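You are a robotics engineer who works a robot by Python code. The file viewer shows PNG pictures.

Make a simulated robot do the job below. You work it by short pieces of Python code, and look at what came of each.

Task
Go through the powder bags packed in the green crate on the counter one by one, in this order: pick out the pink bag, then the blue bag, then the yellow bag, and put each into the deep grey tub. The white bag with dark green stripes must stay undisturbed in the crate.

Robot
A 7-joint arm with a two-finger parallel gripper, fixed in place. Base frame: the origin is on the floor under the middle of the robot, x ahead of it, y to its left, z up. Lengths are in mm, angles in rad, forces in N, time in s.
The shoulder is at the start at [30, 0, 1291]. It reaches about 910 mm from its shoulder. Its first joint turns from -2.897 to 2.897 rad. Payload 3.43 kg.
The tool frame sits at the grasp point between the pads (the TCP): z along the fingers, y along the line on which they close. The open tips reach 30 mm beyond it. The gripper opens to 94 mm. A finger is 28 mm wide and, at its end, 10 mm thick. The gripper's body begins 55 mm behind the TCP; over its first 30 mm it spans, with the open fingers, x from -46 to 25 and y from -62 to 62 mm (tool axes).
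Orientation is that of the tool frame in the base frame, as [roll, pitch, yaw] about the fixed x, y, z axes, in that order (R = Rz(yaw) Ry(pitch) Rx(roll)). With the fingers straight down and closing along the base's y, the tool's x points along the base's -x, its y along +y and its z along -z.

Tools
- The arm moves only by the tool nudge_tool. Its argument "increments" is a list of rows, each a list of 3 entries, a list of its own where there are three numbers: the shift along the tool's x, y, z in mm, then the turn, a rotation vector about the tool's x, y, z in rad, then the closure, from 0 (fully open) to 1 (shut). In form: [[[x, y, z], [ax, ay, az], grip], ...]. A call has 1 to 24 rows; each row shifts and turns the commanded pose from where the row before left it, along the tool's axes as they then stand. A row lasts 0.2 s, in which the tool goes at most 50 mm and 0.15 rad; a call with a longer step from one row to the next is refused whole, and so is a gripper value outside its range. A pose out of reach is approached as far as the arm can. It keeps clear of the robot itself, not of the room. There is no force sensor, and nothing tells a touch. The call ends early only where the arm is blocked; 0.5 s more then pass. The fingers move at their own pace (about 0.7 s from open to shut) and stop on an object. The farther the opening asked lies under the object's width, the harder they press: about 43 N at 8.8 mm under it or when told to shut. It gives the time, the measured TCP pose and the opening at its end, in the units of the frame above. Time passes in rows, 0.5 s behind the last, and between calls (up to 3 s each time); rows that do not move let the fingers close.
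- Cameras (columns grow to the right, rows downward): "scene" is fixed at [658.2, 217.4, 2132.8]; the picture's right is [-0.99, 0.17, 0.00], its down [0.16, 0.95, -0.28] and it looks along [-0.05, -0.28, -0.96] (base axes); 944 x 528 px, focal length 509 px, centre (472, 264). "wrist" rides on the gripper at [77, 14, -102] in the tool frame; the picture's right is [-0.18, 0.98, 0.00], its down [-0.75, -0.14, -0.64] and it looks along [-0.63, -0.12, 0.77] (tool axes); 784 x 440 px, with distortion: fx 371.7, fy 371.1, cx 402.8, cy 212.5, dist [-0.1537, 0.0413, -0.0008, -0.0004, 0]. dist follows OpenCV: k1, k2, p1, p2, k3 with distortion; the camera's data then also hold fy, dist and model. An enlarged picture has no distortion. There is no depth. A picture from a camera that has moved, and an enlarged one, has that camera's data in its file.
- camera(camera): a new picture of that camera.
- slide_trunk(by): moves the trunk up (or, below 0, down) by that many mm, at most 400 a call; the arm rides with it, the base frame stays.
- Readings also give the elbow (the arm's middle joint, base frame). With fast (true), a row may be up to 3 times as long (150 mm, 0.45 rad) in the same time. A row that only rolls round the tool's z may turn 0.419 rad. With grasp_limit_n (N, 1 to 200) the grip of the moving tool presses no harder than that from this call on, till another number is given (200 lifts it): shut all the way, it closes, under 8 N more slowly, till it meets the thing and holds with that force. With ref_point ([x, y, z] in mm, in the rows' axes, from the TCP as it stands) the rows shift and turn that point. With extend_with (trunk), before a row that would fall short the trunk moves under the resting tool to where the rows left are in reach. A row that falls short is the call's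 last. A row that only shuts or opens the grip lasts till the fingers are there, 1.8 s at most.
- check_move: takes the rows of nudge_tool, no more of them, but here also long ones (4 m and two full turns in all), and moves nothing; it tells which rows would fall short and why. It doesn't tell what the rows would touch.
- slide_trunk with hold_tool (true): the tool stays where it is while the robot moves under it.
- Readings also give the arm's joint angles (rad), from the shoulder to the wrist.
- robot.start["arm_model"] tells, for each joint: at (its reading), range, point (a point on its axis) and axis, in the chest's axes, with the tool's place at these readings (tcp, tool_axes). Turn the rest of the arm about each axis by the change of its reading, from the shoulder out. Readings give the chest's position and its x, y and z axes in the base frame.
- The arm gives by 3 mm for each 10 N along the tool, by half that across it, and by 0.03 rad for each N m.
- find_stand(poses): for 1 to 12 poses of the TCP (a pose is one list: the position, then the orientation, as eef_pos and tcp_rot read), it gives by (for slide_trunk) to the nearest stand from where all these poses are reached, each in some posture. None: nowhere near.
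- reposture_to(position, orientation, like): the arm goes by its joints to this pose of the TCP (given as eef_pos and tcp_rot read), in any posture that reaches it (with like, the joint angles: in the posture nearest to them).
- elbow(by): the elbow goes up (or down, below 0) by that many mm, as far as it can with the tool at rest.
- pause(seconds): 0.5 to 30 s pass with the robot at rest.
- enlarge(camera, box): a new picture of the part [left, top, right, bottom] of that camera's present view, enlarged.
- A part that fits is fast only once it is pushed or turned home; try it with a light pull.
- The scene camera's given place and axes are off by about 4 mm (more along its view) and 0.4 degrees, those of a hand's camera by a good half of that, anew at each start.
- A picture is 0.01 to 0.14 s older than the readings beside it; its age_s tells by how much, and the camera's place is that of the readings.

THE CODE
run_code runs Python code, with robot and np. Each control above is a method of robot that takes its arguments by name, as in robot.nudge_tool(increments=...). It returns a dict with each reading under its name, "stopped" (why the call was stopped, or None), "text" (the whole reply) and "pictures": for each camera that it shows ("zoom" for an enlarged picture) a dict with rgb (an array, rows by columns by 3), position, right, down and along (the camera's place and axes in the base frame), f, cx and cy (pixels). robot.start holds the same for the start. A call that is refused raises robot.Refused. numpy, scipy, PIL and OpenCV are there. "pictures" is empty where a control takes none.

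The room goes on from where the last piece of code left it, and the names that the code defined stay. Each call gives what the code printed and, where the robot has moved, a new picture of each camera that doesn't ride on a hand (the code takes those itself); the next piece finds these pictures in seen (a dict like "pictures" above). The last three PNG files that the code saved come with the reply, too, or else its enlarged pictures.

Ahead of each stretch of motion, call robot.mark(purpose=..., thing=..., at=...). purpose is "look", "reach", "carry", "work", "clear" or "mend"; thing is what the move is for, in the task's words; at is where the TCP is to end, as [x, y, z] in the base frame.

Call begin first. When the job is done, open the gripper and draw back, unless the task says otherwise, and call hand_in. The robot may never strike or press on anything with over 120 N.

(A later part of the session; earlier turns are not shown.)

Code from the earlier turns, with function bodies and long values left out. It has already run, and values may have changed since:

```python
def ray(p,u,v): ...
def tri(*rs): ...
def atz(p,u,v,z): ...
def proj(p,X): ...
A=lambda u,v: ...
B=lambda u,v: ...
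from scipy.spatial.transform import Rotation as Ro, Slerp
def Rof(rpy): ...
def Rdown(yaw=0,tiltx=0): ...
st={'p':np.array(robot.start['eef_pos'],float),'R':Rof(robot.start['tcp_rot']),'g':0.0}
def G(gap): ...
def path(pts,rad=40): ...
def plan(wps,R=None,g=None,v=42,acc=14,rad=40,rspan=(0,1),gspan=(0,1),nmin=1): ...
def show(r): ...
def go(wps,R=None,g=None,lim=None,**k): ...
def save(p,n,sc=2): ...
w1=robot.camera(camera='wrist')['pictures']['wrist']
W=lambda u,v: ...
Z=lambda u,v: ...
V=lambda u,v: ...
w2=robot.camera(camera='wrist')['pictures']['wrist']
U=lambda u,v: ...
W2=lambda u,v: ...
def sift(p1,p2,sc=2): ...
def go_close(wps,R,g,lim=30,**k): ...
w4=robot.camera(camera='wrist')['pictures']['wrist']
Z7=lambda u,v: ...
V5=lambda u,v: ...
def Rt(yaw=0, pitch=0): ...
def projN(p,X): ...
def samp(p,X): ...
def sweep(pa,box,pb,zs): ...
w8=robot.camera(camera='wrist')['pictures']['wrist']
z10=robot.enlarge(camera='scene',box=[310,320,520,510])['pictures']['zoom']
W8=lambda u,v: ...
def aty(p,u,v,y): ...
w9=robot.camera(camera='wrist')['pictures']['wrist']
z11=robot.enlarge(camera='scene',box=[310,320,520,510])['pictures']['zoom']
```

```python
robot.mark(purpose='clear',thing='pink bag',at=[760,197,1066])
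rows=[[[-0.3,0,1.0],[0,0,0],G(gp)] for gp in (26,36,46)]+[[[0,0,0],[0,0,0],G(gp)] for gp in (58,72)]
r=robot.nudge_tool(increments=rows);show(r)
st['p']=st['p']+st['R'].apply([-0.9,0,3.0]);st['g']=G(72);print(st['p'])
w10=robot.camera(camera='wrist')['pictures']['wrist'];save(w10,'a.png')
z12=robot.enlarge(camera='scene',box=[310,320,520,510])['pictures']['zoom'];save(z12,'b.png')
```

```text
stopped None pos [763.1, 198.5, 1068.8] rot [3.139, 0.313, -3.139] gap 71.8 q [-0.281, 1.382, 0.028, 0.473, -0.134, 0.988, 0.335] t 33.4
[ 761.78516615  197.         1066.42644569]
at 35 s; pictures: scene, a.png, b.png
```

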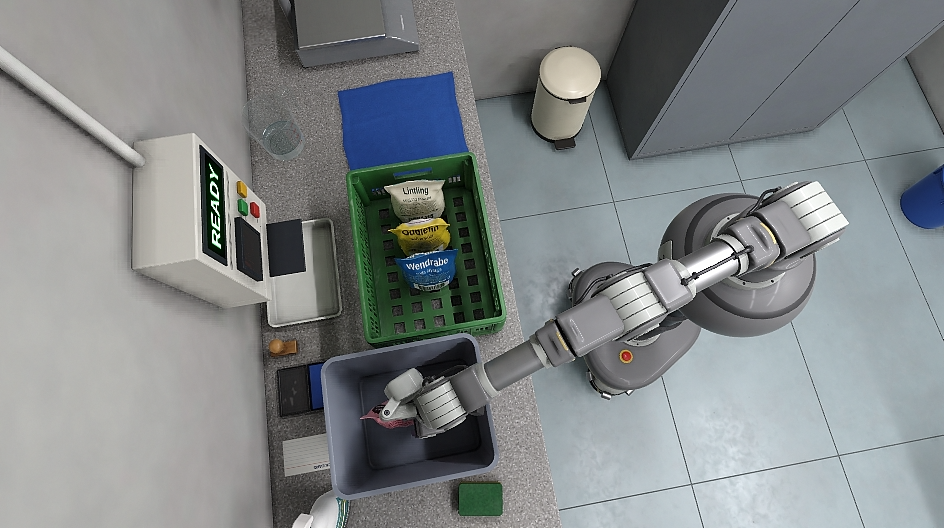

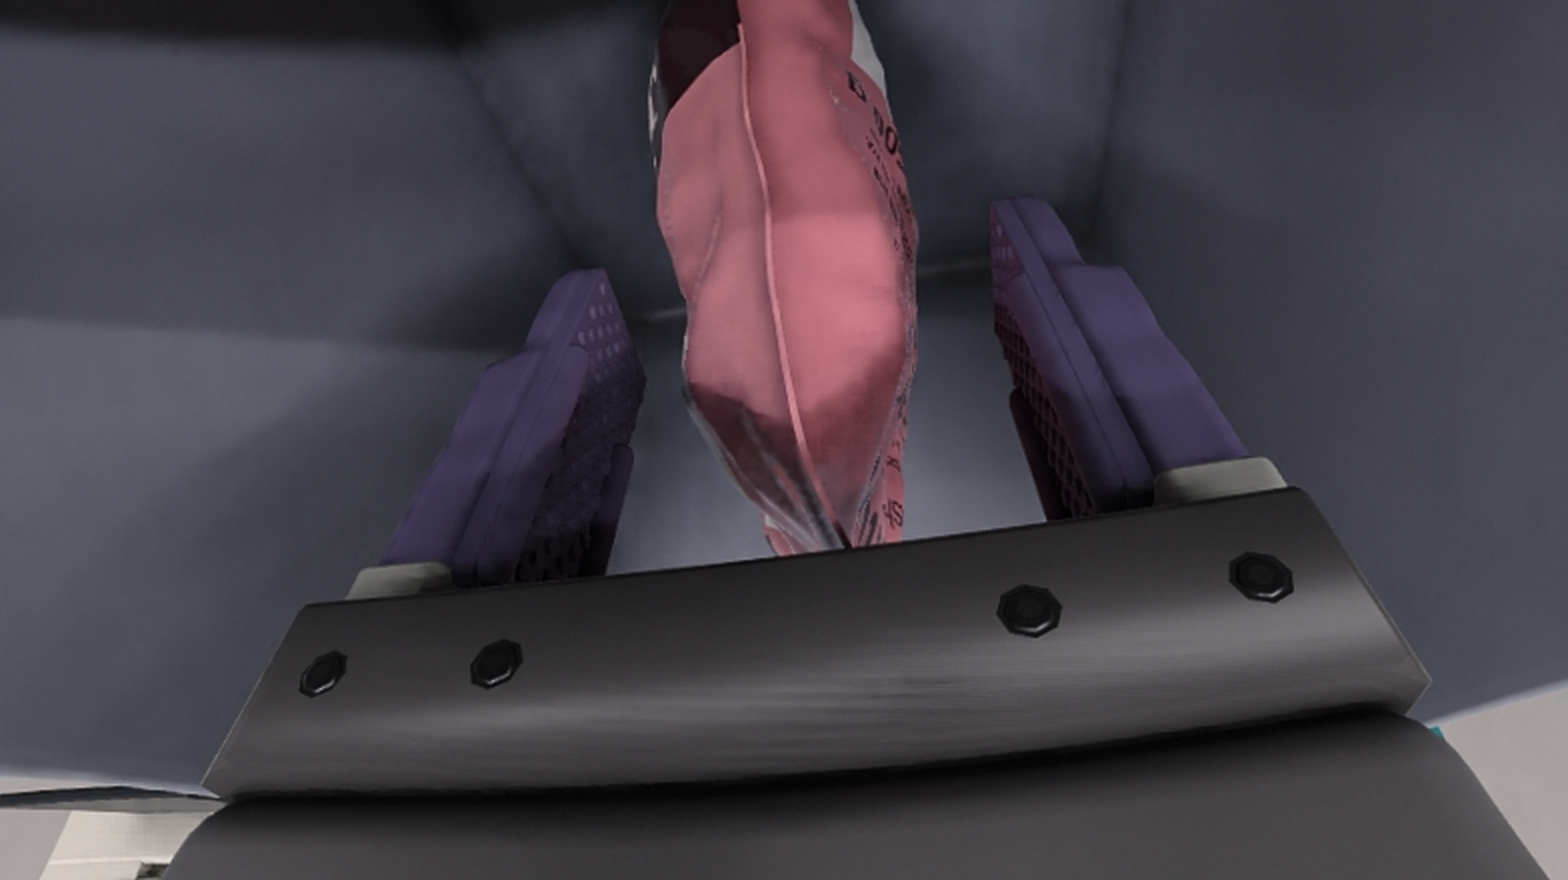

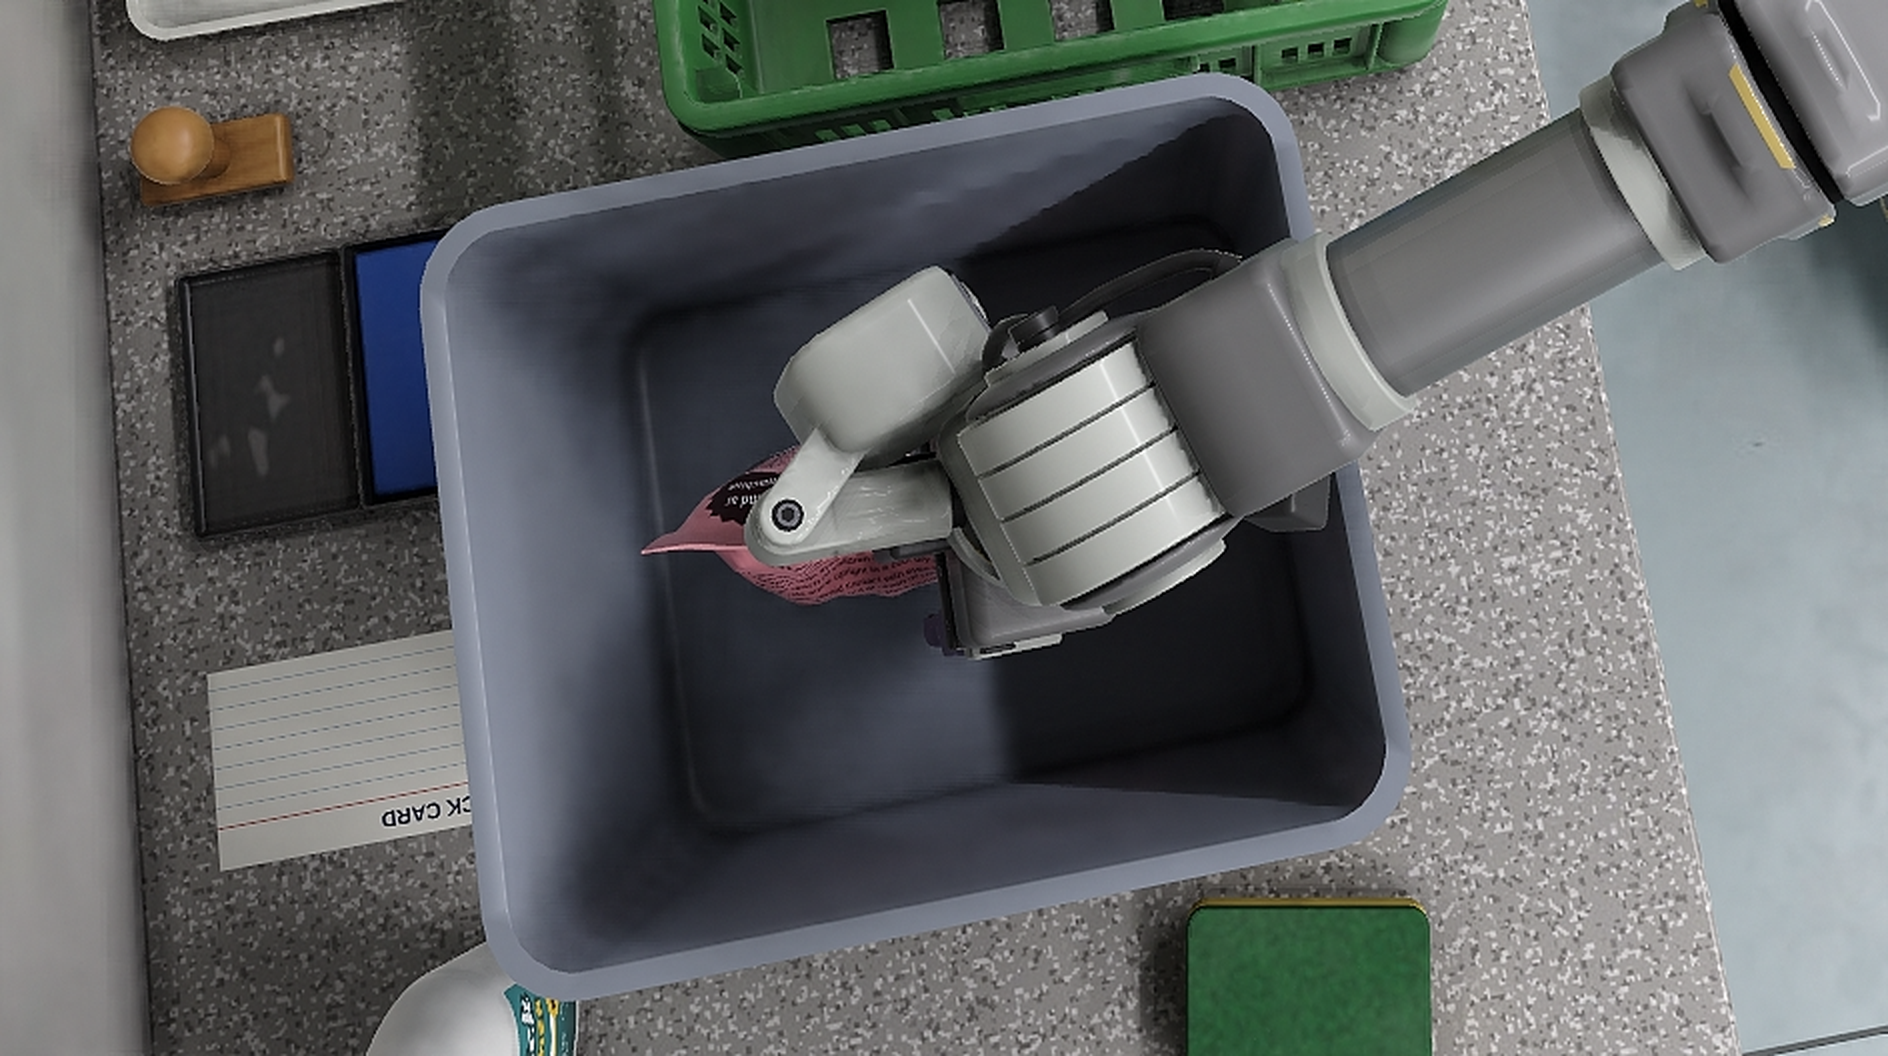

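```python
print('body edge',[atz(z11,u/2,v/2,z) for u,v,z in [(965,648,1135),(1110,622,1150)]])
robot.mark(purpose='reach',thing='blue bag',at=[690,-113,1165])
r=go([[742,197,1205],[680,-113,1205],[686,-113,1165]],Rt(-0.02,0.11),G(70),v=42,acc=13,rad=[45,45],rspan=(0.25,.9),gspan=(0.4,.8))
w11=robot.camera(camera='wrist')['pictures']['wrist'];save(w11,'a.png')
wz6=robot.enlarge(camera='wrist',box=[170,0,520,290])['pictures']['zoom'];save(wz6,'b.png')
z13=robot.enlarge(camera='scene',box=[310,320,520,510])['pictures']['zoom'];save(z13,'c.png',1)
```

```text
body edge [array([ 762.4,  240.1, 1135. ]), array([ 712.5,  239.8, 1150. ])]
14 rows; cmd [ 686. -113. 1165.]
stopped None pos [688.0, -113.1, 1165.1] rot [3.137, 0.108, 3.118] gap 69.8 q [0.227, 0.967, 0.112, 1.009, -0.084, 1.063, -0.11] t 39.2
at 39 s; pictures: scene, a.png, b.png, c.png
```

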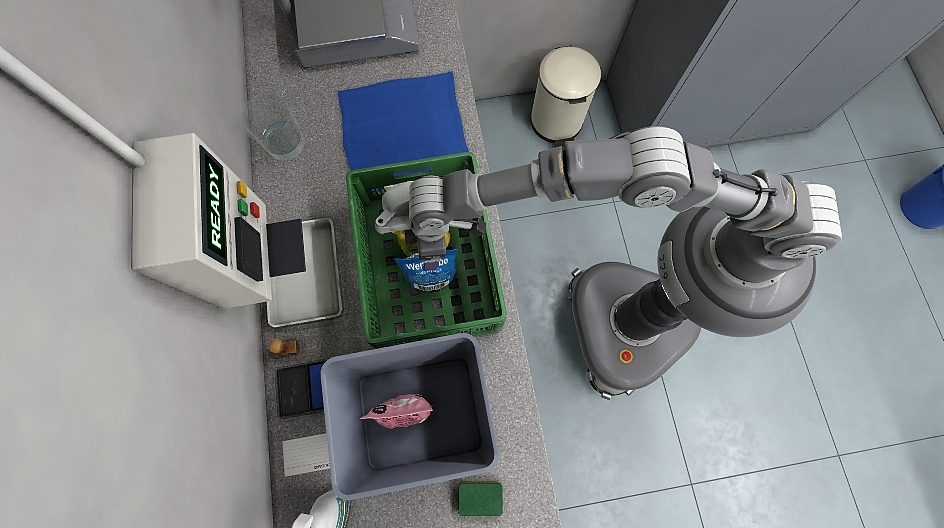

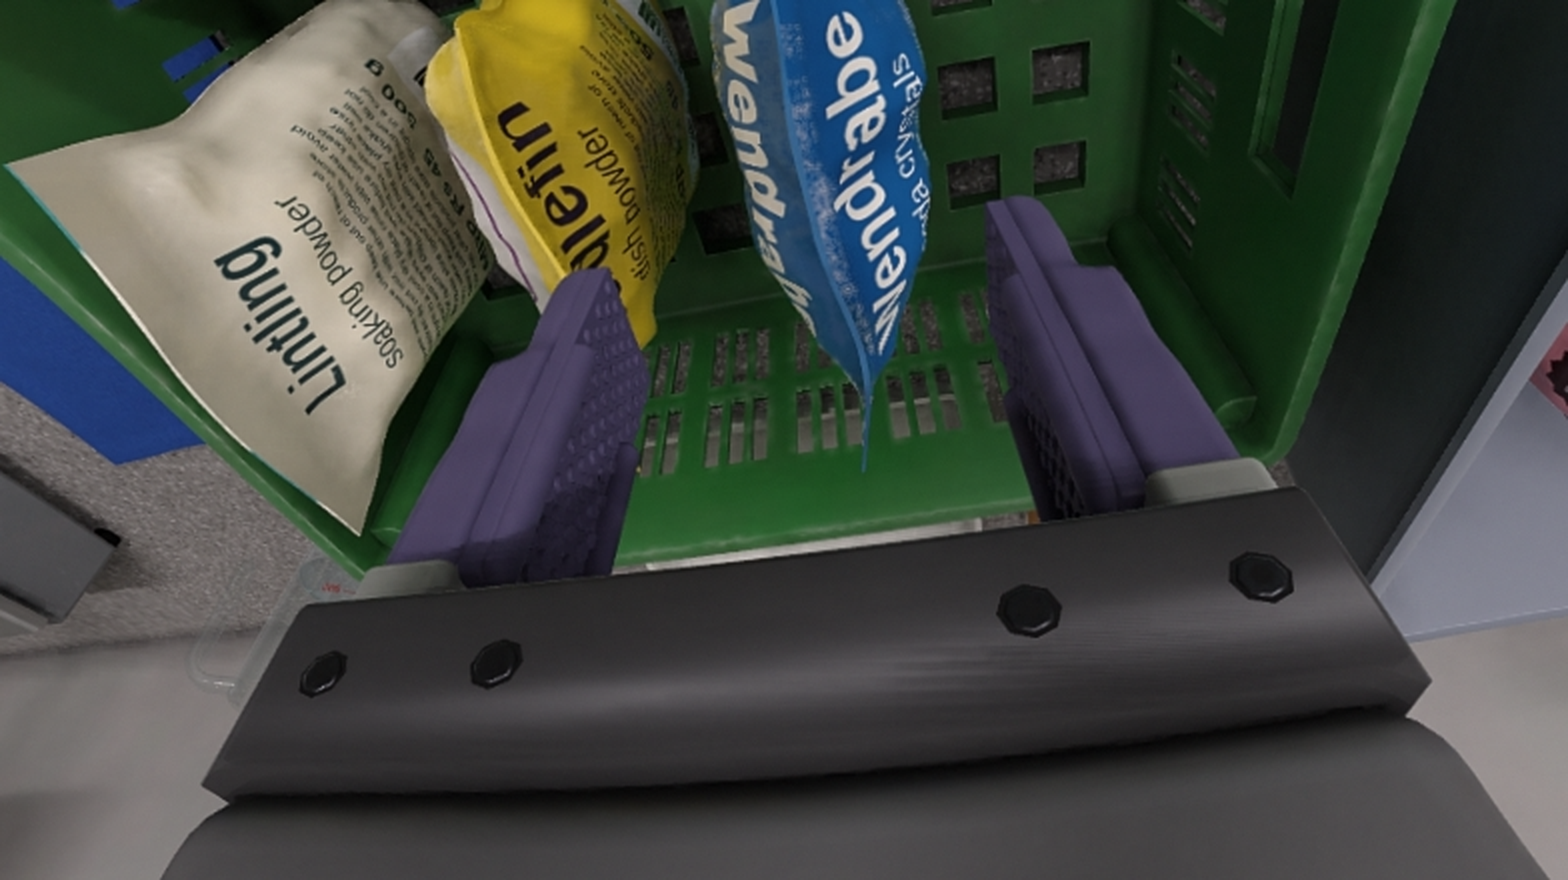

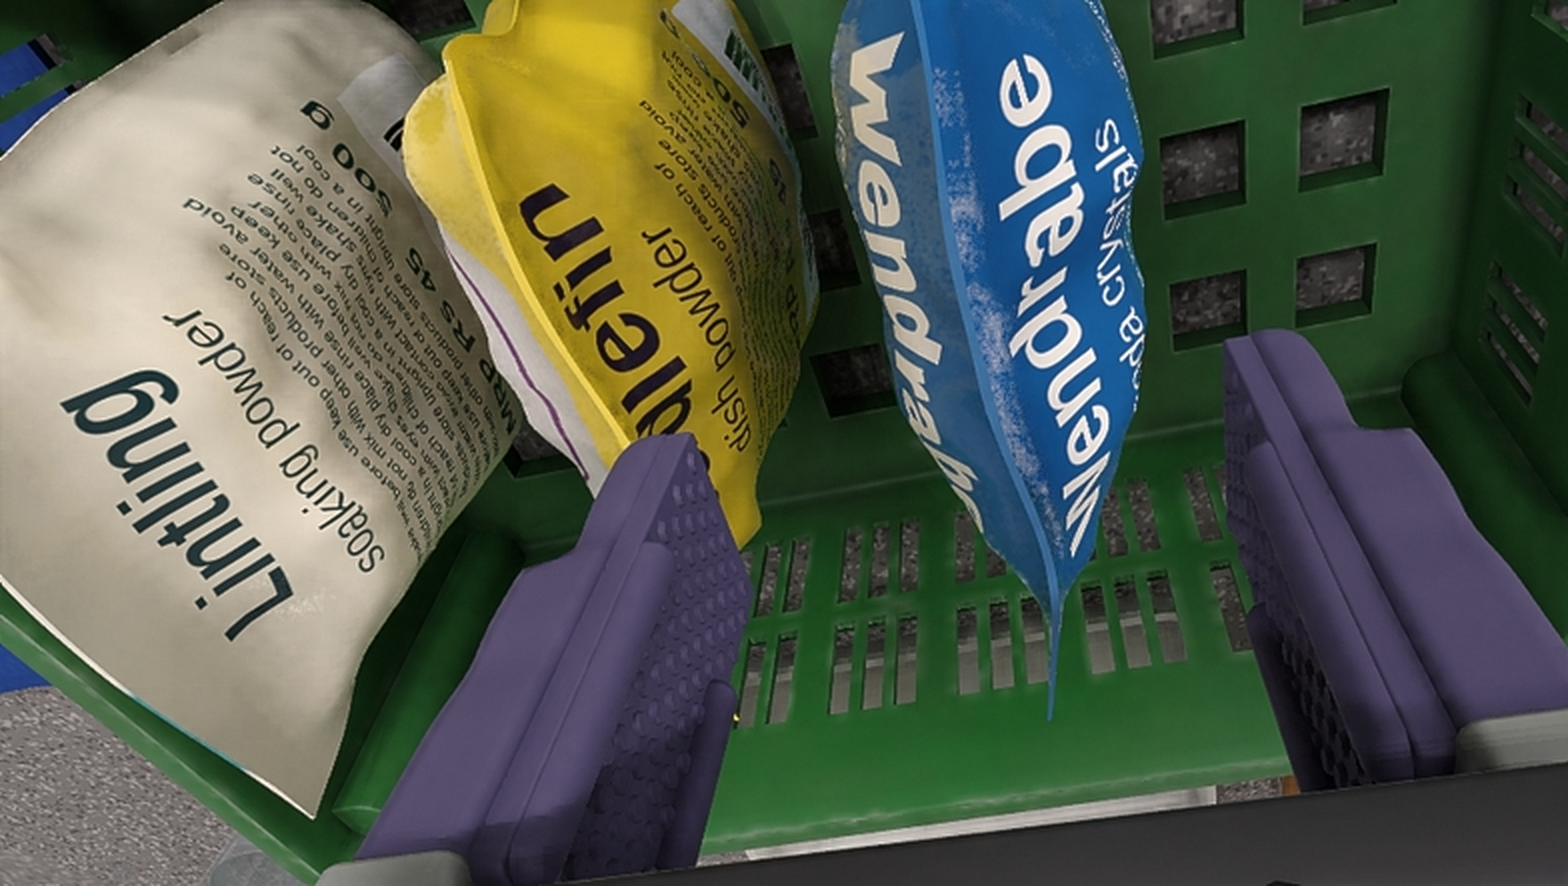

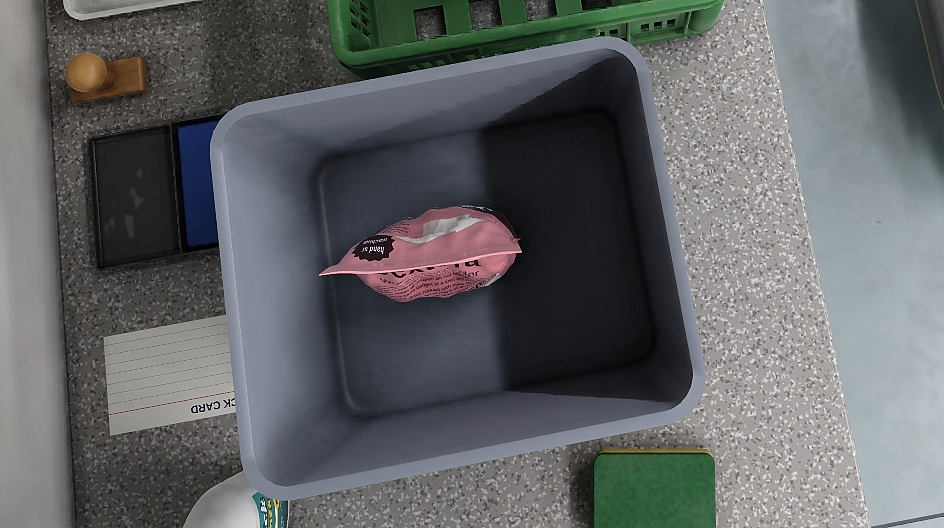

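```python
print(wz6['position'])
for z in (1070,1045,1020):
    print(z,'blue +y',[atz(wz6,u/2,v/2,z) for u,v in [(1142,150),(1148,310),(1135,410)]],'\n     -y',[atz(wz6,u/2,v/2,z) for u,v in [(833,100),(858,250),(895,380)]])
V6=lambda u,v:ray(wz6,u/2,v/2)
print('blue far',tri(V6(1049,720),V(594,860)))
print('yellow near',tri(V6(445,72),W2(86,137)),tri(V6(445,72),A(701,543)))
print('white near',tri(ray(w11,3,83),W(125,311)),'far',tri(ray(w11,180,268),W(331,551)))
wy=None
X=np.vstack([sift(wz6,w2),sift(wz6,w1),sift(wz6,w4)])
m=(X[:,0]>660)&(X[:,0]<740)&(X[:,1]>-300)&(X[:,1]<-140)&(X[:,2]>890)&(X[:,2]<1130)
Y=X[m];print(Y[np.lexsort((Y[:,2],Y[:,1]>-220))])
print('pink in tub',[atz(z13,u,v,z) for u,v,z in [(319,274,1115),(522,251,1115),(520,240,1020),(445,207,1000),(430,298,1020),(345,280,1040)]])
```

```text
82.6,  -73.3, 1045. ]), array([ 717.,  -75., 1045.]), array([ 742.2,  -80.2, 1045. ])] 
     -y [array([ 660.8, -130.5, 1045. ]), array([ 690. , -134.1, 1045. ]), array([ 721.7, -134.4, 1045. ])]
1020 blue +y [array([ 692.4,  -70.7, 1020. ]), array([ 730.8,  -72.6, 1020. ]), array([ 758.9,  -78.4, 1020. ])] 
     -y [array([ 668. , -134.6, 1020. ]), array([ 700.7, -138.6, 1020. ]), array([ 736.1, -138.9, 1020. ])]
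blue far (array([ 755. , -109.4, 1127. ]), [0.4, 0.4])
yellow near (array([ 629.6, -171.6, 1102.5]), [0.1, 0.1]) (array([ 630.1, -172.1, 1102.4]), [0.5, 0.5])
white near (array([ 621.8, -262.3, 1128.5]), [0.3, 0.3]) far (array([ 754.9, -273.4, 1123.4]), [0.0, 0.0])
[[ 676.4 -273.1  980. ]
 [ 670.1 -274.8 1014.5]
 [ 686.4 -244.5 1030.3]
 [ 733.7 -272.9 1030.7]
 [ 662.6 -261.2 1031. ]
 [ 691.8 -244.8 1032.9]
 [ 733.2 -259.9 1033.5]
 [ 685.6 -244.5 1033.6]
 [ 726.6 -257.7 1033.7]
 [ 724.1 -257.8 1033.9]
 [ 711.8 -257.7 1034.5]
 [ 708.8 -257.  1034.8]
 [ 692.7 -247.6 1036.1]
 [ 672.6 -242.3 1036.8]
 [ 722.1 -257.3 1037.7]
 [ 689.1 -246.1 1038.2]
 [ 664.6 -259.  1038.7]
 [ 710.5 -244.3 1039. ]
 [ 673.8 -243.  1039.5]
 [ 662.  -245.  1040.4]
 [ 722.2 -256.8 1040.7]
 [ 713.5 -245.3 1041.2]
 [ 685.1 -256.7 1042.2]
 [ 702.3 -256.8 1042.9]
 [ 693.8 -245.7 1043.2]
 [ 721.9 -256.9 1043.2]
 [ 663.1 -260.2 1044.3]
 [ 673.9 -241.7 1044.5]
 [ 682.6 -256.4 1046. ]
 [ 671.  -256.2 1046.4]
 [ 671.3 -242.3 1046.6]
 [ 684.3 -243.7 1046.9]
 [ 716.  -246.9 1049.2]
 [ 708.1 -252.  1049.5]
 [ 717.  -257.  1049.9]
 [ 722.8 -257.5 1050.1]
 [ 717.6 -245.9 1050.3]
 [ 703.7 -251.8 1051. ]
 [ 697.9 -243.8 1051.7]
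 [ 680.  -258.3 1051.7]
 [ 718.  -251.  1051.8]
 [ 686.8 -257.  1051.8]
 [ 680.  -249.4 1051.9]
 [ 698.8 -250.5 1051.9]
 [ 695.7 -249.3 1052. ]
 [ 665.1 -256.7 1052.6]
 [ 693.8 -256.3 1052.6]
 [ 711.1 -258.7 1052.7]
 [ 682.8 -256.3 1053.5]
 [ 696.6 -257.7 1055.5]
 [ 679.6 -249.6 1055.6]
 [ 673.1 -256.5 1055.6]
 [ 701.8 -251.6 1055.7]
 [ 712.2 -244.3 1055.7]
 [ 702.2 -259.4 1055.7]
 [ 668.5 -249.4 1055.9]
 [ 689.8 -244.1 1055.9]
 [ 730.6 -260.7 1055.9]
 [ 707.6 -245.9 1056.5]
 [ 686.4 -257.9 1057.2]
 [ 714.2 -246.4 1057.4]
 [ 676.7 -242.9 1057.7]
 [ 711.3 -244.5 1058.1]
 [ 668.1 -242.6 1058.3]
 [ 719.  -251.7 1058.4]
 [ 696.8 -251.2 1058.9]
 [ 677.4 -257.3 1060.3]
 [ 683.7 -250.2 1061.1]
 [ 690.6 -249.9 1061.5]
 [ 662.9 -250.1 1061.6]
 [ 725.2 -253.6 1061.7]
 [ 690.1 -258.4 1061.8]
 [ 697.1 -251.6 1062.4]
 [ 680.  -249.8 1062.5]
 [ 702.1 -245.5 1063.2]
 [ 697.7 -245.  1064.1]
 [ 700.3 -237.  1064.3]
 [ 693.8 -243.9 1064.3]
 [ 698.7 -252.9 1064.4]
 [ 713.2 -250.  1064.8]
 [ 714.4 -246.2 1064.8]
 [ 721.9 -249.6 1066.5]
 [ 661.6 -240.7 1067.4]
 [ 696.8 -247.  1068.1]
 [ 694.9 -260.4 1068.2]
 [ 707.3 -259.6 1068.8]
 [ 711.2 -259.1 1069. ]
 [ 690.8 -260.3 1069.3]
 [ 698.9 -260.7 1069.3]
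 [ 716.  -259.  1069.3]
 [ 724.  -260.9 1069.7]
 [ 669.4 -243.2 1069.8]
 [ 709.3 -260.6 1070. ]
 [ 696.1 -245.1 1070.2]
 [ 688.2 -260.8 1070.2]
 [ 700.5 -262.  1070.2]
 [ 668.1 -260.4 1070.6]
 [ 691.  -262.3 1070.6]
 [ 714.3 -246.5 1070.7]
 [ 670.9 -258.4 1070.9]
 [ 678.8 -241.9 1071. ]
 [ 714.8 -259.2 1071.1]
 [ 699.  -262.6 1071.4]
 [ 703.5 -221.8 1071.7]
 [ 663.2 -262.3 1071.7]
 [ 664.5 -260.8 1071.7]
 [ 667.1 -260.3 1071.7]
 [ 672.2 -259.  1071.7]
 [ 692.4 -262.5 1071.8]
 [ 703.8 -262.  1071.8]
 [ 672.2 -242.3 1071.9]
 [ 697.5 -262.7 1071.9]
 [ 675.5 -241.9 1072. ]
 [ 726.  -262.5 1072.3]
 [ 694.2 -246.1 1072.4]
 [ 664.4 -239.9 1073.3]
 [ 683.8 -241.7 1074.2]
 [ 706.  -253.  1076.5]
 [ 694.2 -254.  1076.6]
 [ 708.1 -268.4 1076.9]
 [ 707.6 -252.9 1077. ]
 [ 678.1 -241.9 1077.1]
 [ 712.1 -252.8 1077.3]
 [ 687.7 -253.7 1077.4]
 [ 695.4 -254.1 1077.5]
 [ 719.6 -254.4 1077.8]
 [ 705.7 -254.3 1077.9]
 [ 707.3 -253.4 1078.2]
 [ 711.5 -253.5 1078.4]
 [ 703.9 -245.4 1079. ]
 [ 700.6 -256.  1079.3]
 [ 667.5 -251.3 1079.4]
 [ 700.5 -255.8 1079.4]
 [ 687.7 -255.1 1079.5]
 [ 722.2 -256.8 1079.6]
 [ 665.5 -252.9 1079.7]
 [ 662.3 -253.7 1080.2]
 [ 694.1 -255.8 1080.3]
 [ 673.5 -265.  1080.4]
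 [ 669.6 -251.8 1080.5]
 [ 689.  -255.4 1080.5]
 [ 660.8 -254.6 1080.8]
 [ 664.7 -245.4 1082.9]
 [ 675.6 -267.4 1083. ]
 [ 681.2 -244.  1083.6]
 [ 717.1 -251.2 1083.6]
 [ 683.7 -269.  1083.8]
 [ 673.4 -268.5 1083.9]
 [ 696.9 -271.  1083.9]
 [ 702.1 -272.  1084. ]
 [ 716.7 -272.9 1084.2]
 [ 697.2 -251.2 1084.3]
 [ 711.9 -271.5 1084.3]
 [ 720.5 -274.3 1084.3]
 [ 713.7 -271.8 1084.8]
 [ 697.  -250.6 1084.9]
 [ 701.1 -247.7 1085.1]
 [ 695.2 -272.5 1085.3]
 [ 691.8 -247.4 1086.9]
 [ 704.8 -277.5 1089. ]
 [ 670.8 -257.4 1089.1]
 [ 663.3 -241.6 1090.2]
 [ 695.8 -278.1 1090.9]
 [ 703.4 -279.  1090.9]
 [ 712.6 -280.5 1091. ]
 [ 699.8 -255.  1091.2]
 [ 697.5 -278.3 1091.3]
 [ 706.4 -279.3 1091.3]
 [ 672.7 -259.7 1091.5]
 [ 710.1 -265.4 1091.9]
 [ 685.  -262.3 1092. ]
 [ 693.4 -263.6 1092. ]
 [ 708.1 -264.5 1092. ]
 [ 689.1 -262.6 1092.1]
 [ 698.4 -264.7 1092.1]
 [ 703.7 -264.7 1092.1]
 [ 712.6 -265.8 1092.1]
 [ 716.1 -267.  1092.2]
 [ 695.  -279.2 1092.3]
 [ 691.7 -265.  1093.5]
 [ 722.7 -284.1 1093.5]
 [ 692.4 -280.1 1093.9]
 [ 712.8 -268.9 1094.4]
 [ 712.6 -282.7 1094.7]
 [ 701.  -269.9 1096.9]
 [ 696.4 -269.8 1097.2]
 [ 672.6 -246.9 1097.6]
 [ 708.7 -273.1 1098.6]
 [ 660.1 -241.6 1098.9]
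 [ 684.6 -269.2 1099. ]
 [ 692.3 -270.2 1099. ]
 [ 694.  -270.6 1099.1]
 [ 708.9 -263.4 1099.4]
 [ 702.4 -271.2 1099.5]
 [ 691.4 -271.3 1100.3]
 [ 699.6 -256.4 1100.3]
 [ 718.6 -277.  1100.7]
 [ 693.9 -272.1 1101. ]
 [ 665.1 -245.3 1101.2]
 [ 697.8 -264.8 1101.5]
 [ 717.  -275.1 1102.2]
 [ 688.8 -271.7 1102.3]
 [ 708.5 -275.  1102.4]
 [ 687.2 -252.7 1102.4]
 [ 700.5 -253.  1103.3]
 [ 665.1 -248.7 1103.9]
 [ 687.3 -259.2 1104.4]
 [ 666.5 -246.4 1104.6]
 [ 706.4 -272.2 1104.8]
 [ 681.7 -249.2 1105.1]
 [ 695.1 -263.8 1105.5]
 [ 684.5 -252.2 1105.6]
 [ 680.  -260.3 1106.7]
 [ 688.9 -261.7 1107. ]
 [ 664.3 -249.8 1107.2]
 [ 684.8 -264.2 1108.6]
 [ 670.8 -251.9 1109.7]
 [ 660.7 -243.6 1111.7]
 [ 672.4 -251.9 1112.4]
 [ 683.5 -256.4 1113.5]
 [ 660.4 -247.1 1114. ]
 [ 667.4 -249.2 1115.2]
 [ 677.1 -256.5 1115.3]
 [ 676.3 -157.9 1050.3]
 [ 662.2 -164.  1051.9]
 [ 677.6 -157.6 1054.1]
 [ 665.  -161.2 1054.3]
 [ 691.2 -164.6 1055.2]
 [ 673.1 -170.7 1056.8]
 [ 676.3 -169.2 1057.1]
 [ 679.5 -168.2 1057.5]
 [ 712.7 -169.8 1057.5]
 [ 683.6 -169.2 1057.7]
 [ 695.8 -166.3 1058. ]
 [ 677.9 -169.7 1058.1]
 [ 689.7 -168.6 1058.3]
 [ 714.9 -170.  1058.5]
 [ 719.2 -170.9 1060.2]
 [ 718.5 -172.1 1061. ]
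 [ 680.1 -164.5 1061.3]
 [ 685.7 -163.1 1061.9]
 [ 717.6 -166.7 1061.9]
 [ 673.6 -166.4 1062.6]
 [ 676.3 -165.4 1062.6]
 [ 710.  -167.8 1063.8]
 [ 674.2 -166.9 1064.1]
 [ 707.5 -168.  1064.1]
 [ 677.5 -166.  1064.2]
 [ 716.6 -167.8 1064.4]
 [ 712.2 -168.  1064.7]
 [ 675.9 -167.4 1064.8]
 [ 715.4 -168.2 1065.4]
 [ 700.1 -165.6 1065.5]
 [ 678.8 -179.1 1065.9]
 [ 712.5 -180.  1066.3]
 [ 716.3 -168.8 1066.6]
 [ 696.4 -173.4 1066.6]
 [ 707.2 -168.5 1067.1]
 [ 691.6 -163.  1067.3]
 [ 684.4 -178.1 1067.6]
 [ 682.5 -160.7 1068.2]
 [ 687.8 -178.5 1068.5]
 [ 674.7 -163.8 1069.6]
 [ 673.5 -165.4 1069.7]
 [ 684.2 -182.2 1071.4]
 [ 681.2 -182.5 1072.1]
 [ 700.3 -173.  1073. ]
 [ 676.6 -176.3 1073.1]
 [ 671.8 -181.6 1074.1]
 [ 682.1 -175.5 1074.3]
 [ 681.  -183.5 1074.6]
 [ 678.5 -183.7 1075.1]
 [ 682.  -179.5 1077.9]
 [ 662.4 -172.4 1078.2]
 [ 667.7 -172.7 1078.6]
 [ 690.7 -168.6 1078.6]
 [ 684.9 -171.2 1078.8]
 [ 678.9 -179.6 1078.9]
 [ 673.6 -173.4 1078.9]
 [ 679.4 -173.2 1079. ]
 [ 682.4 -173.2 1080.7]
 [ 678.8 -180.7 1081.2]
 [ 662.5 -180.2 1081.9]
 [ 698.  -171.  1082. ]
 [ 675.7 -176.4 1085. ]
 [ 667.2 -175.9 1086. ]
 [ 681.7 -175.3 1086.2]
 [ 666.9 -176.8 1088.8]
 [ 672.8 -176.9 1089.1]
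 [ 666.7 -177.4 1090.8]
 [ 661.  -210.  1092.4]
 [ 661.5 -195.7 1101.4]
 [ 662.5 -193.7 1105.3]
 [ 692.7 -153.7 1106.2]
 [ 691.1 -152.7 1109.1]
 [ 678.2 -215.5 1109.4]]
pink in tub [array([ 870.8,  189.3, 1115. ]), array([ 730.9,  197.8, 1115. ]), array([ 737.9,  187.8, 1020. ]), array([ 793.1,  153.1, 1000. ]), array([ 810.5,  217.8, 1020. ]), array([ 868. ,  194.7, 1040. ])]
at 39 s; pictures: none, as the robot has not moved
```

```python
robot.mark(purpose='reach',thing='blue bag',at=[692,-105,1070])
r=go([[690,-105,1135],[691,-105,1070]],Rt(-0.02,0.11),G(69),v=24,acc=9,rad=20)
w12=robot.camera(camera='wrist')['pictures']['wrist'];save(w12,'a.png')
```

```text
7 rows; cmd [ 691. -105. 1070.]
stopped None pos [691.2, -101.2, 1069.9] rot [3.137, 0.108, 3.118] gap 69.8 q [0.204, 1.105, 0.099, 1.026, -0.089, 0.908, -0.091] t 41.2
at 41 s; pictures: scene, a.png
```

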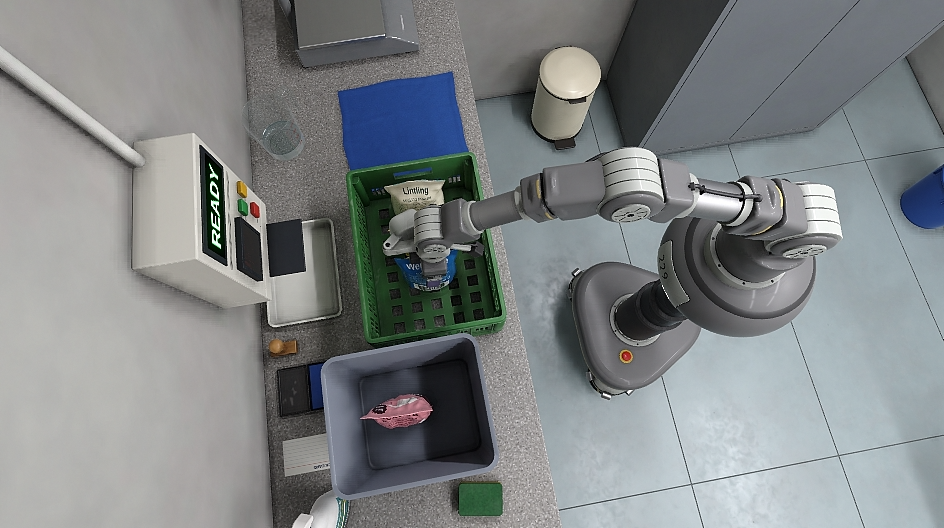

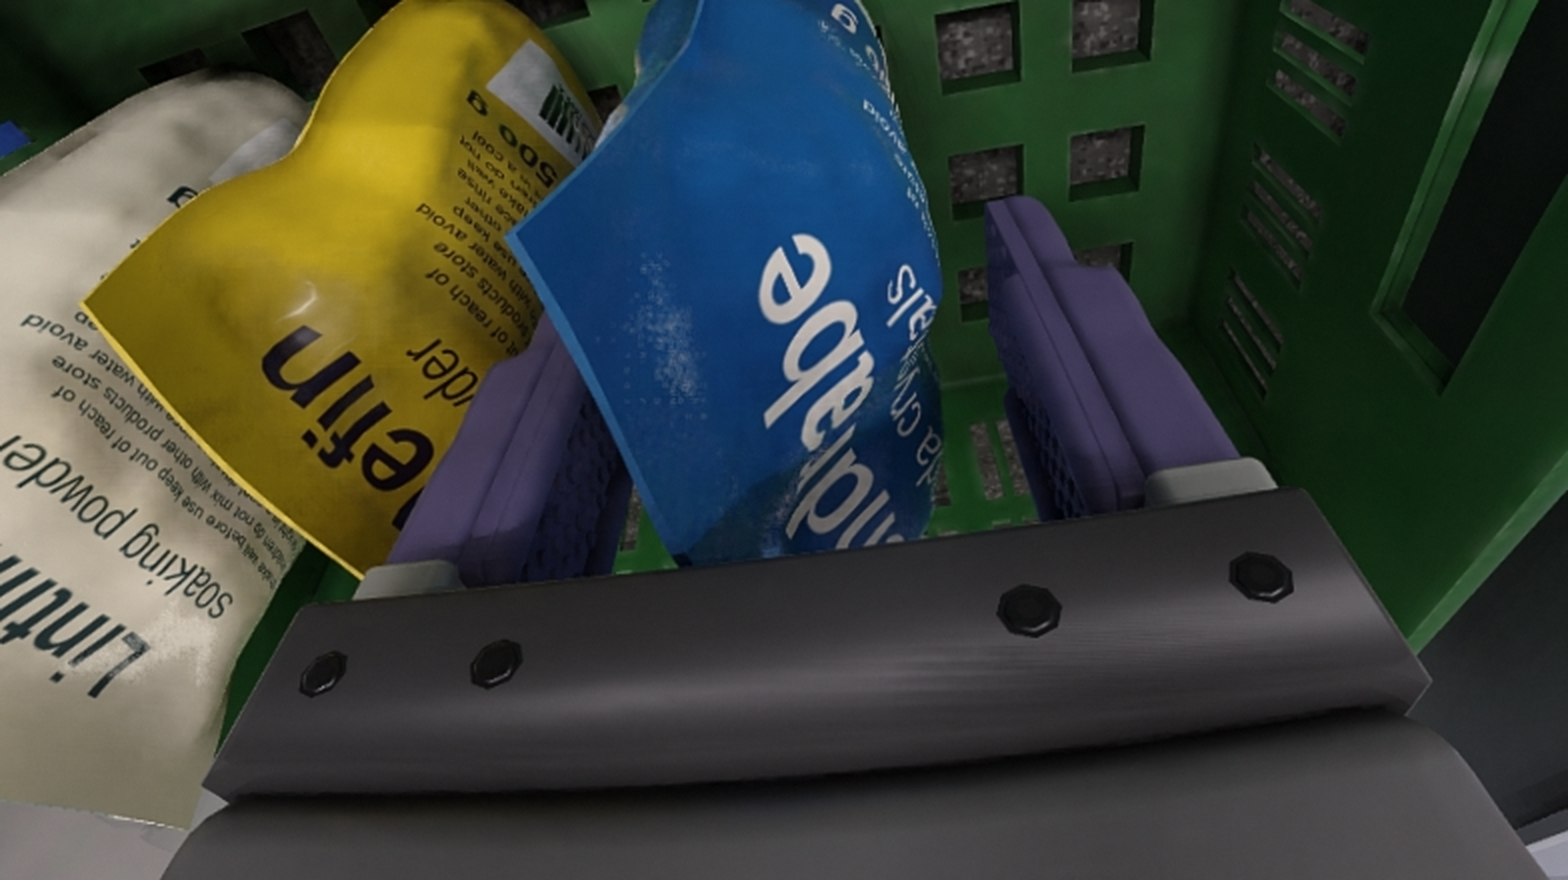

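```python
st['p']=np.array(r['eef_pos'],float)
r=robot.nudge_tool(increments=[[[0,-3,0],[0,0,0],G(60)],[[0,0,0],[0,0,0],1.0]]);st['g']=1.0;show(r)
st['p']=np.array(r['eef_pos'],float)
w13=robot.camera(camera='wrist')['pictures']['wrist'];save(w13,'a.png',1)
if r['finger_gap']>12:
    robot.mark(purpose='carry',thing='blue bag',at=[710,250,1068])
    r=go([st['p']+[0,3,62]],v=20,acc=7)
    w14=robot.camera(camera='wrist')['pictures']['wrist'];save(w14,'b.png',1)
    z14=robot.enlarge(camera='scene',box=[360,160,500,320])['pictures']['zoom'];save(z14,'c.png',1)
```

```text
stopped None pos [692.0, -106.1, 1070.1] rot [3.136, 0.108, 3.126] gap 22.8 q [0.211, 1.112, 0.101, 1.012, -0.089, 0.915, -0.105] t 43.8
6 rows; cmd [ 692.  -103.1 1132.1]
stopped None pos [690.9, -104.2, 1131.9] rot [3.139, 0.108, 3.123] gap 22.7 q [0.211, 1.019, 0.103, 1.007, -0.082, 1.014, -0.105] t 45.8
at 47 s; pictures: scene, a.png, b.png, c.png
```

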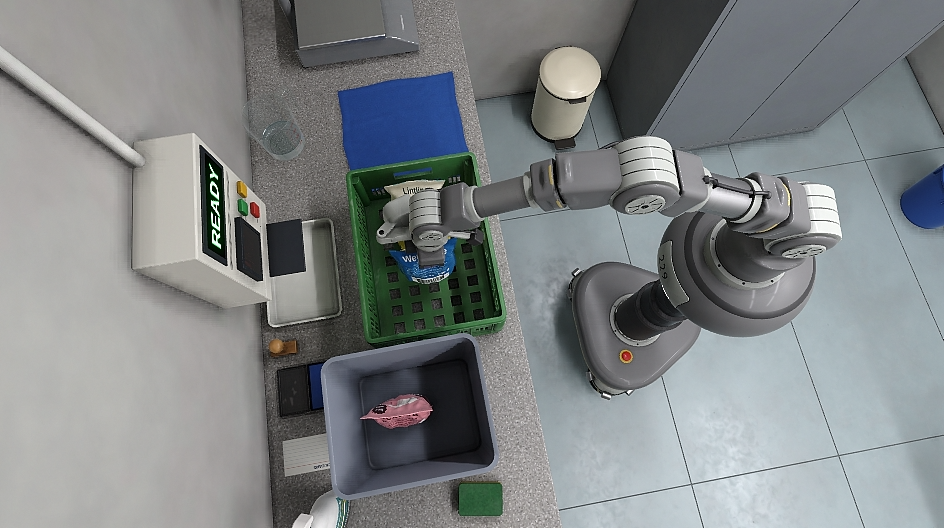

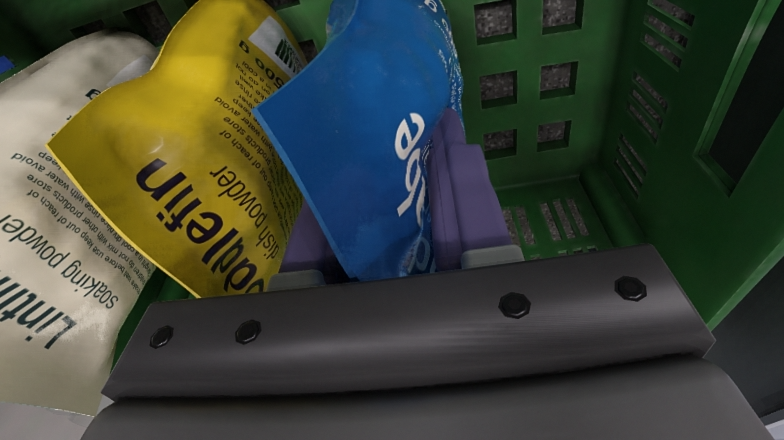

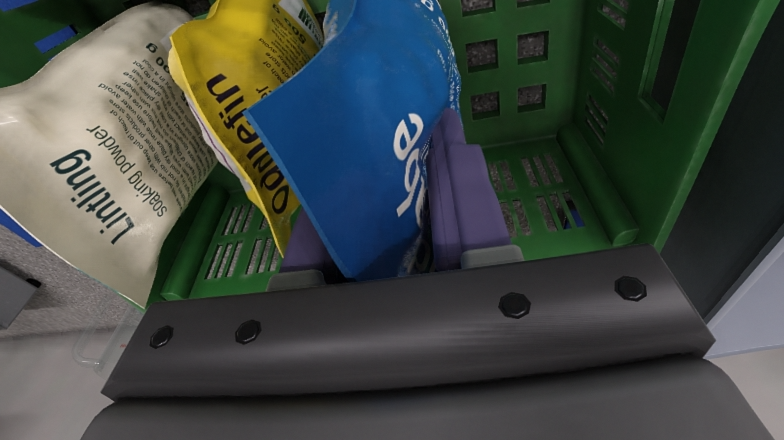

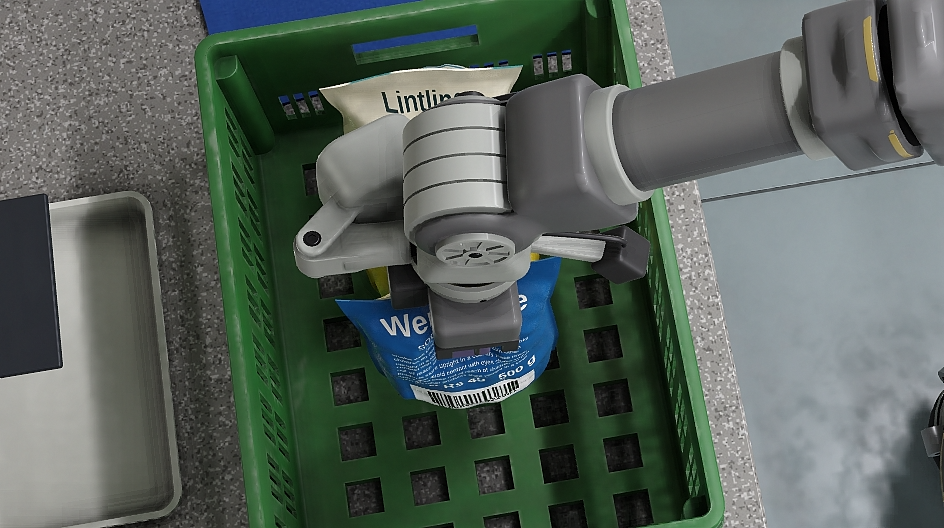

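```python
def plan2(wps,Rs,g=None,v=38,acc=11,rad=40):
    pts=[st['p']]+[np.array(w,float) for w in wps]
    P,L=path(pts,rad);T=L[-1]
    ks=[0]+[L[np.argmin(np.linalg.norm(P-q,axis=1))]/T for q in pts[1:-1]]+[1]
    sl=Slerp(ks,Ro.concatenate([st['R']]+list(Rs)))
    g=st['g'] if g is None else g
    n=1
    while True:
        w=np.array([min(v,acc*(i+0.7),acc*(n-i-0.3)) for i in range(n)])
        if w.sum()>=T:break
        n+=1
    fr=np.clip(np.cumsum(w)/w.sum(),0,1);rows=[];p0,R0=st['p'],st['R'];log=[]
    for f in fr:
        p=np.array([np.interp(f*T,L,P[:,k]) for k in range(3)]);R1=sl(float(f))
        rows.append([R0.inv().apply(p-p0).round(3).tolist(),(R0.inv()*R1).as_rotvec().round(5).tolist(),g]);p0,R0=p,R1
        log.append(np.r_[p,np.linalg.norm(p-R1.apply([0,0,205])-[30,0,1289])].round(0))
    return rows,p0,R0,g,np.array(log)
st['p']=np.array(r['eef_pos'],float)
rows,p,R,g,log=plan2([[674,-98,1322],[697,258,1322],[706,258,1160],[706,258,1098]],[Rt(-0.02,.19),Rt(0,.37),Rt(0,.21),Rt(0,.17)],rad=[70,60,25],v=42)
print(len(rows));print(log);c=robot.check_move(increments=rows)['text'];print(c)
```

```text
21
[[ 690. -104. 1139.  648.]
 [ 689. -103. 1158.  646.]
 [ 686. -102. 1187.  645.]
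 [ 683. -101. 1226.  645.]
 [ 679.  -99. 1267.  647.]
 [ 677.  -82. 1304.  650.]
 [ 678.  -45. 1321.  649.]
 [ 680.   -4. 1322.  646.]
 [ 683.   37. 1322.  645.]
 [ 685.   78. 1322.  646.]
 [ 688.  119. 1322.  650.]
 [ 691.  160. 1322.  657.]
 [ 693.  201. 1322.  666.]
 [ 696.  239. 1310.  673.]
 [ 700.  257. 1275.  680.]
 [ 702.  258. 1234.  681.]
 [ 704.  258. 1193.  684.]
 [ 706.  258. 1153.  688.]
 [ 706.  258. 1124.  689.]
 [ 706.  258. 1106.  691.]
 [ 706.  258. 1098.  691.]]
every row is in reach
at 51 s; pictures: scene
```

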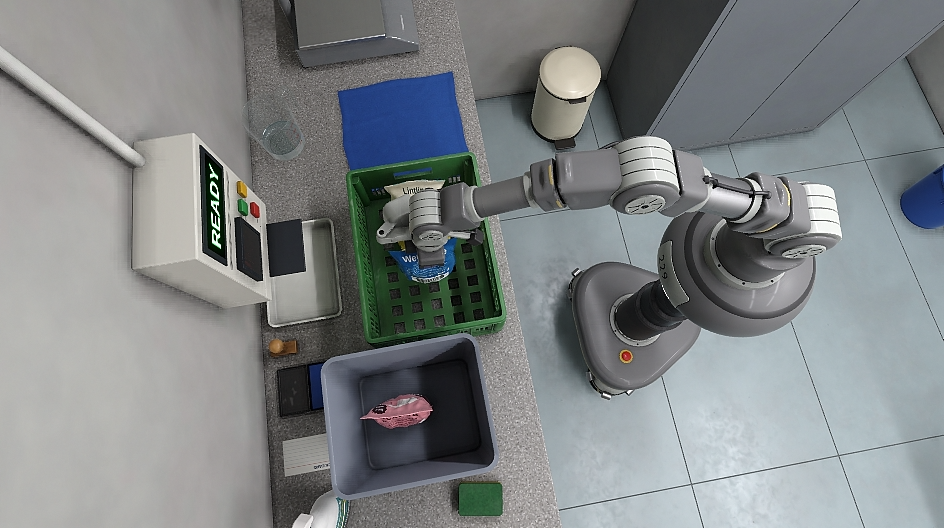

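```python
rows,p,R,g,log=plan2([[678,-98,1320],[700,258,1322],[706,258,1160],[706,258,1098]],[Rt(-0.02,.14),Rt(0,.32),Rt(0,.20),Rt(0,.17)],rad=[70,60,25],v=40)
print(len(rows),log[:,3].max())
robot.mark(purpose='carry',thing='blue bag',at=[706,258,1069])
r=robot.nudge_tool(increments=rows);st.update(p=p,R=R,g=g);show(r)
w15=robot.camera(camera='wrist')['pictures']['wrist'];save(w15,'a.png')
z15=robot.enlarge(camera='scene',box=[310,320,520,510])['pictures']['zoom'];save(z15,'b.png')
```

```text
22 691.0
stopped None pos [706.0, 258.7, 1097.7] rot [3.138, 0.171, -3.141] gap 22.4 q [-0.361, 1.262, 0.07, 0.613, -0.14, 1.112, 0.429] t 56.0
at 57 s; pictures: scene, a.png, b.png
```

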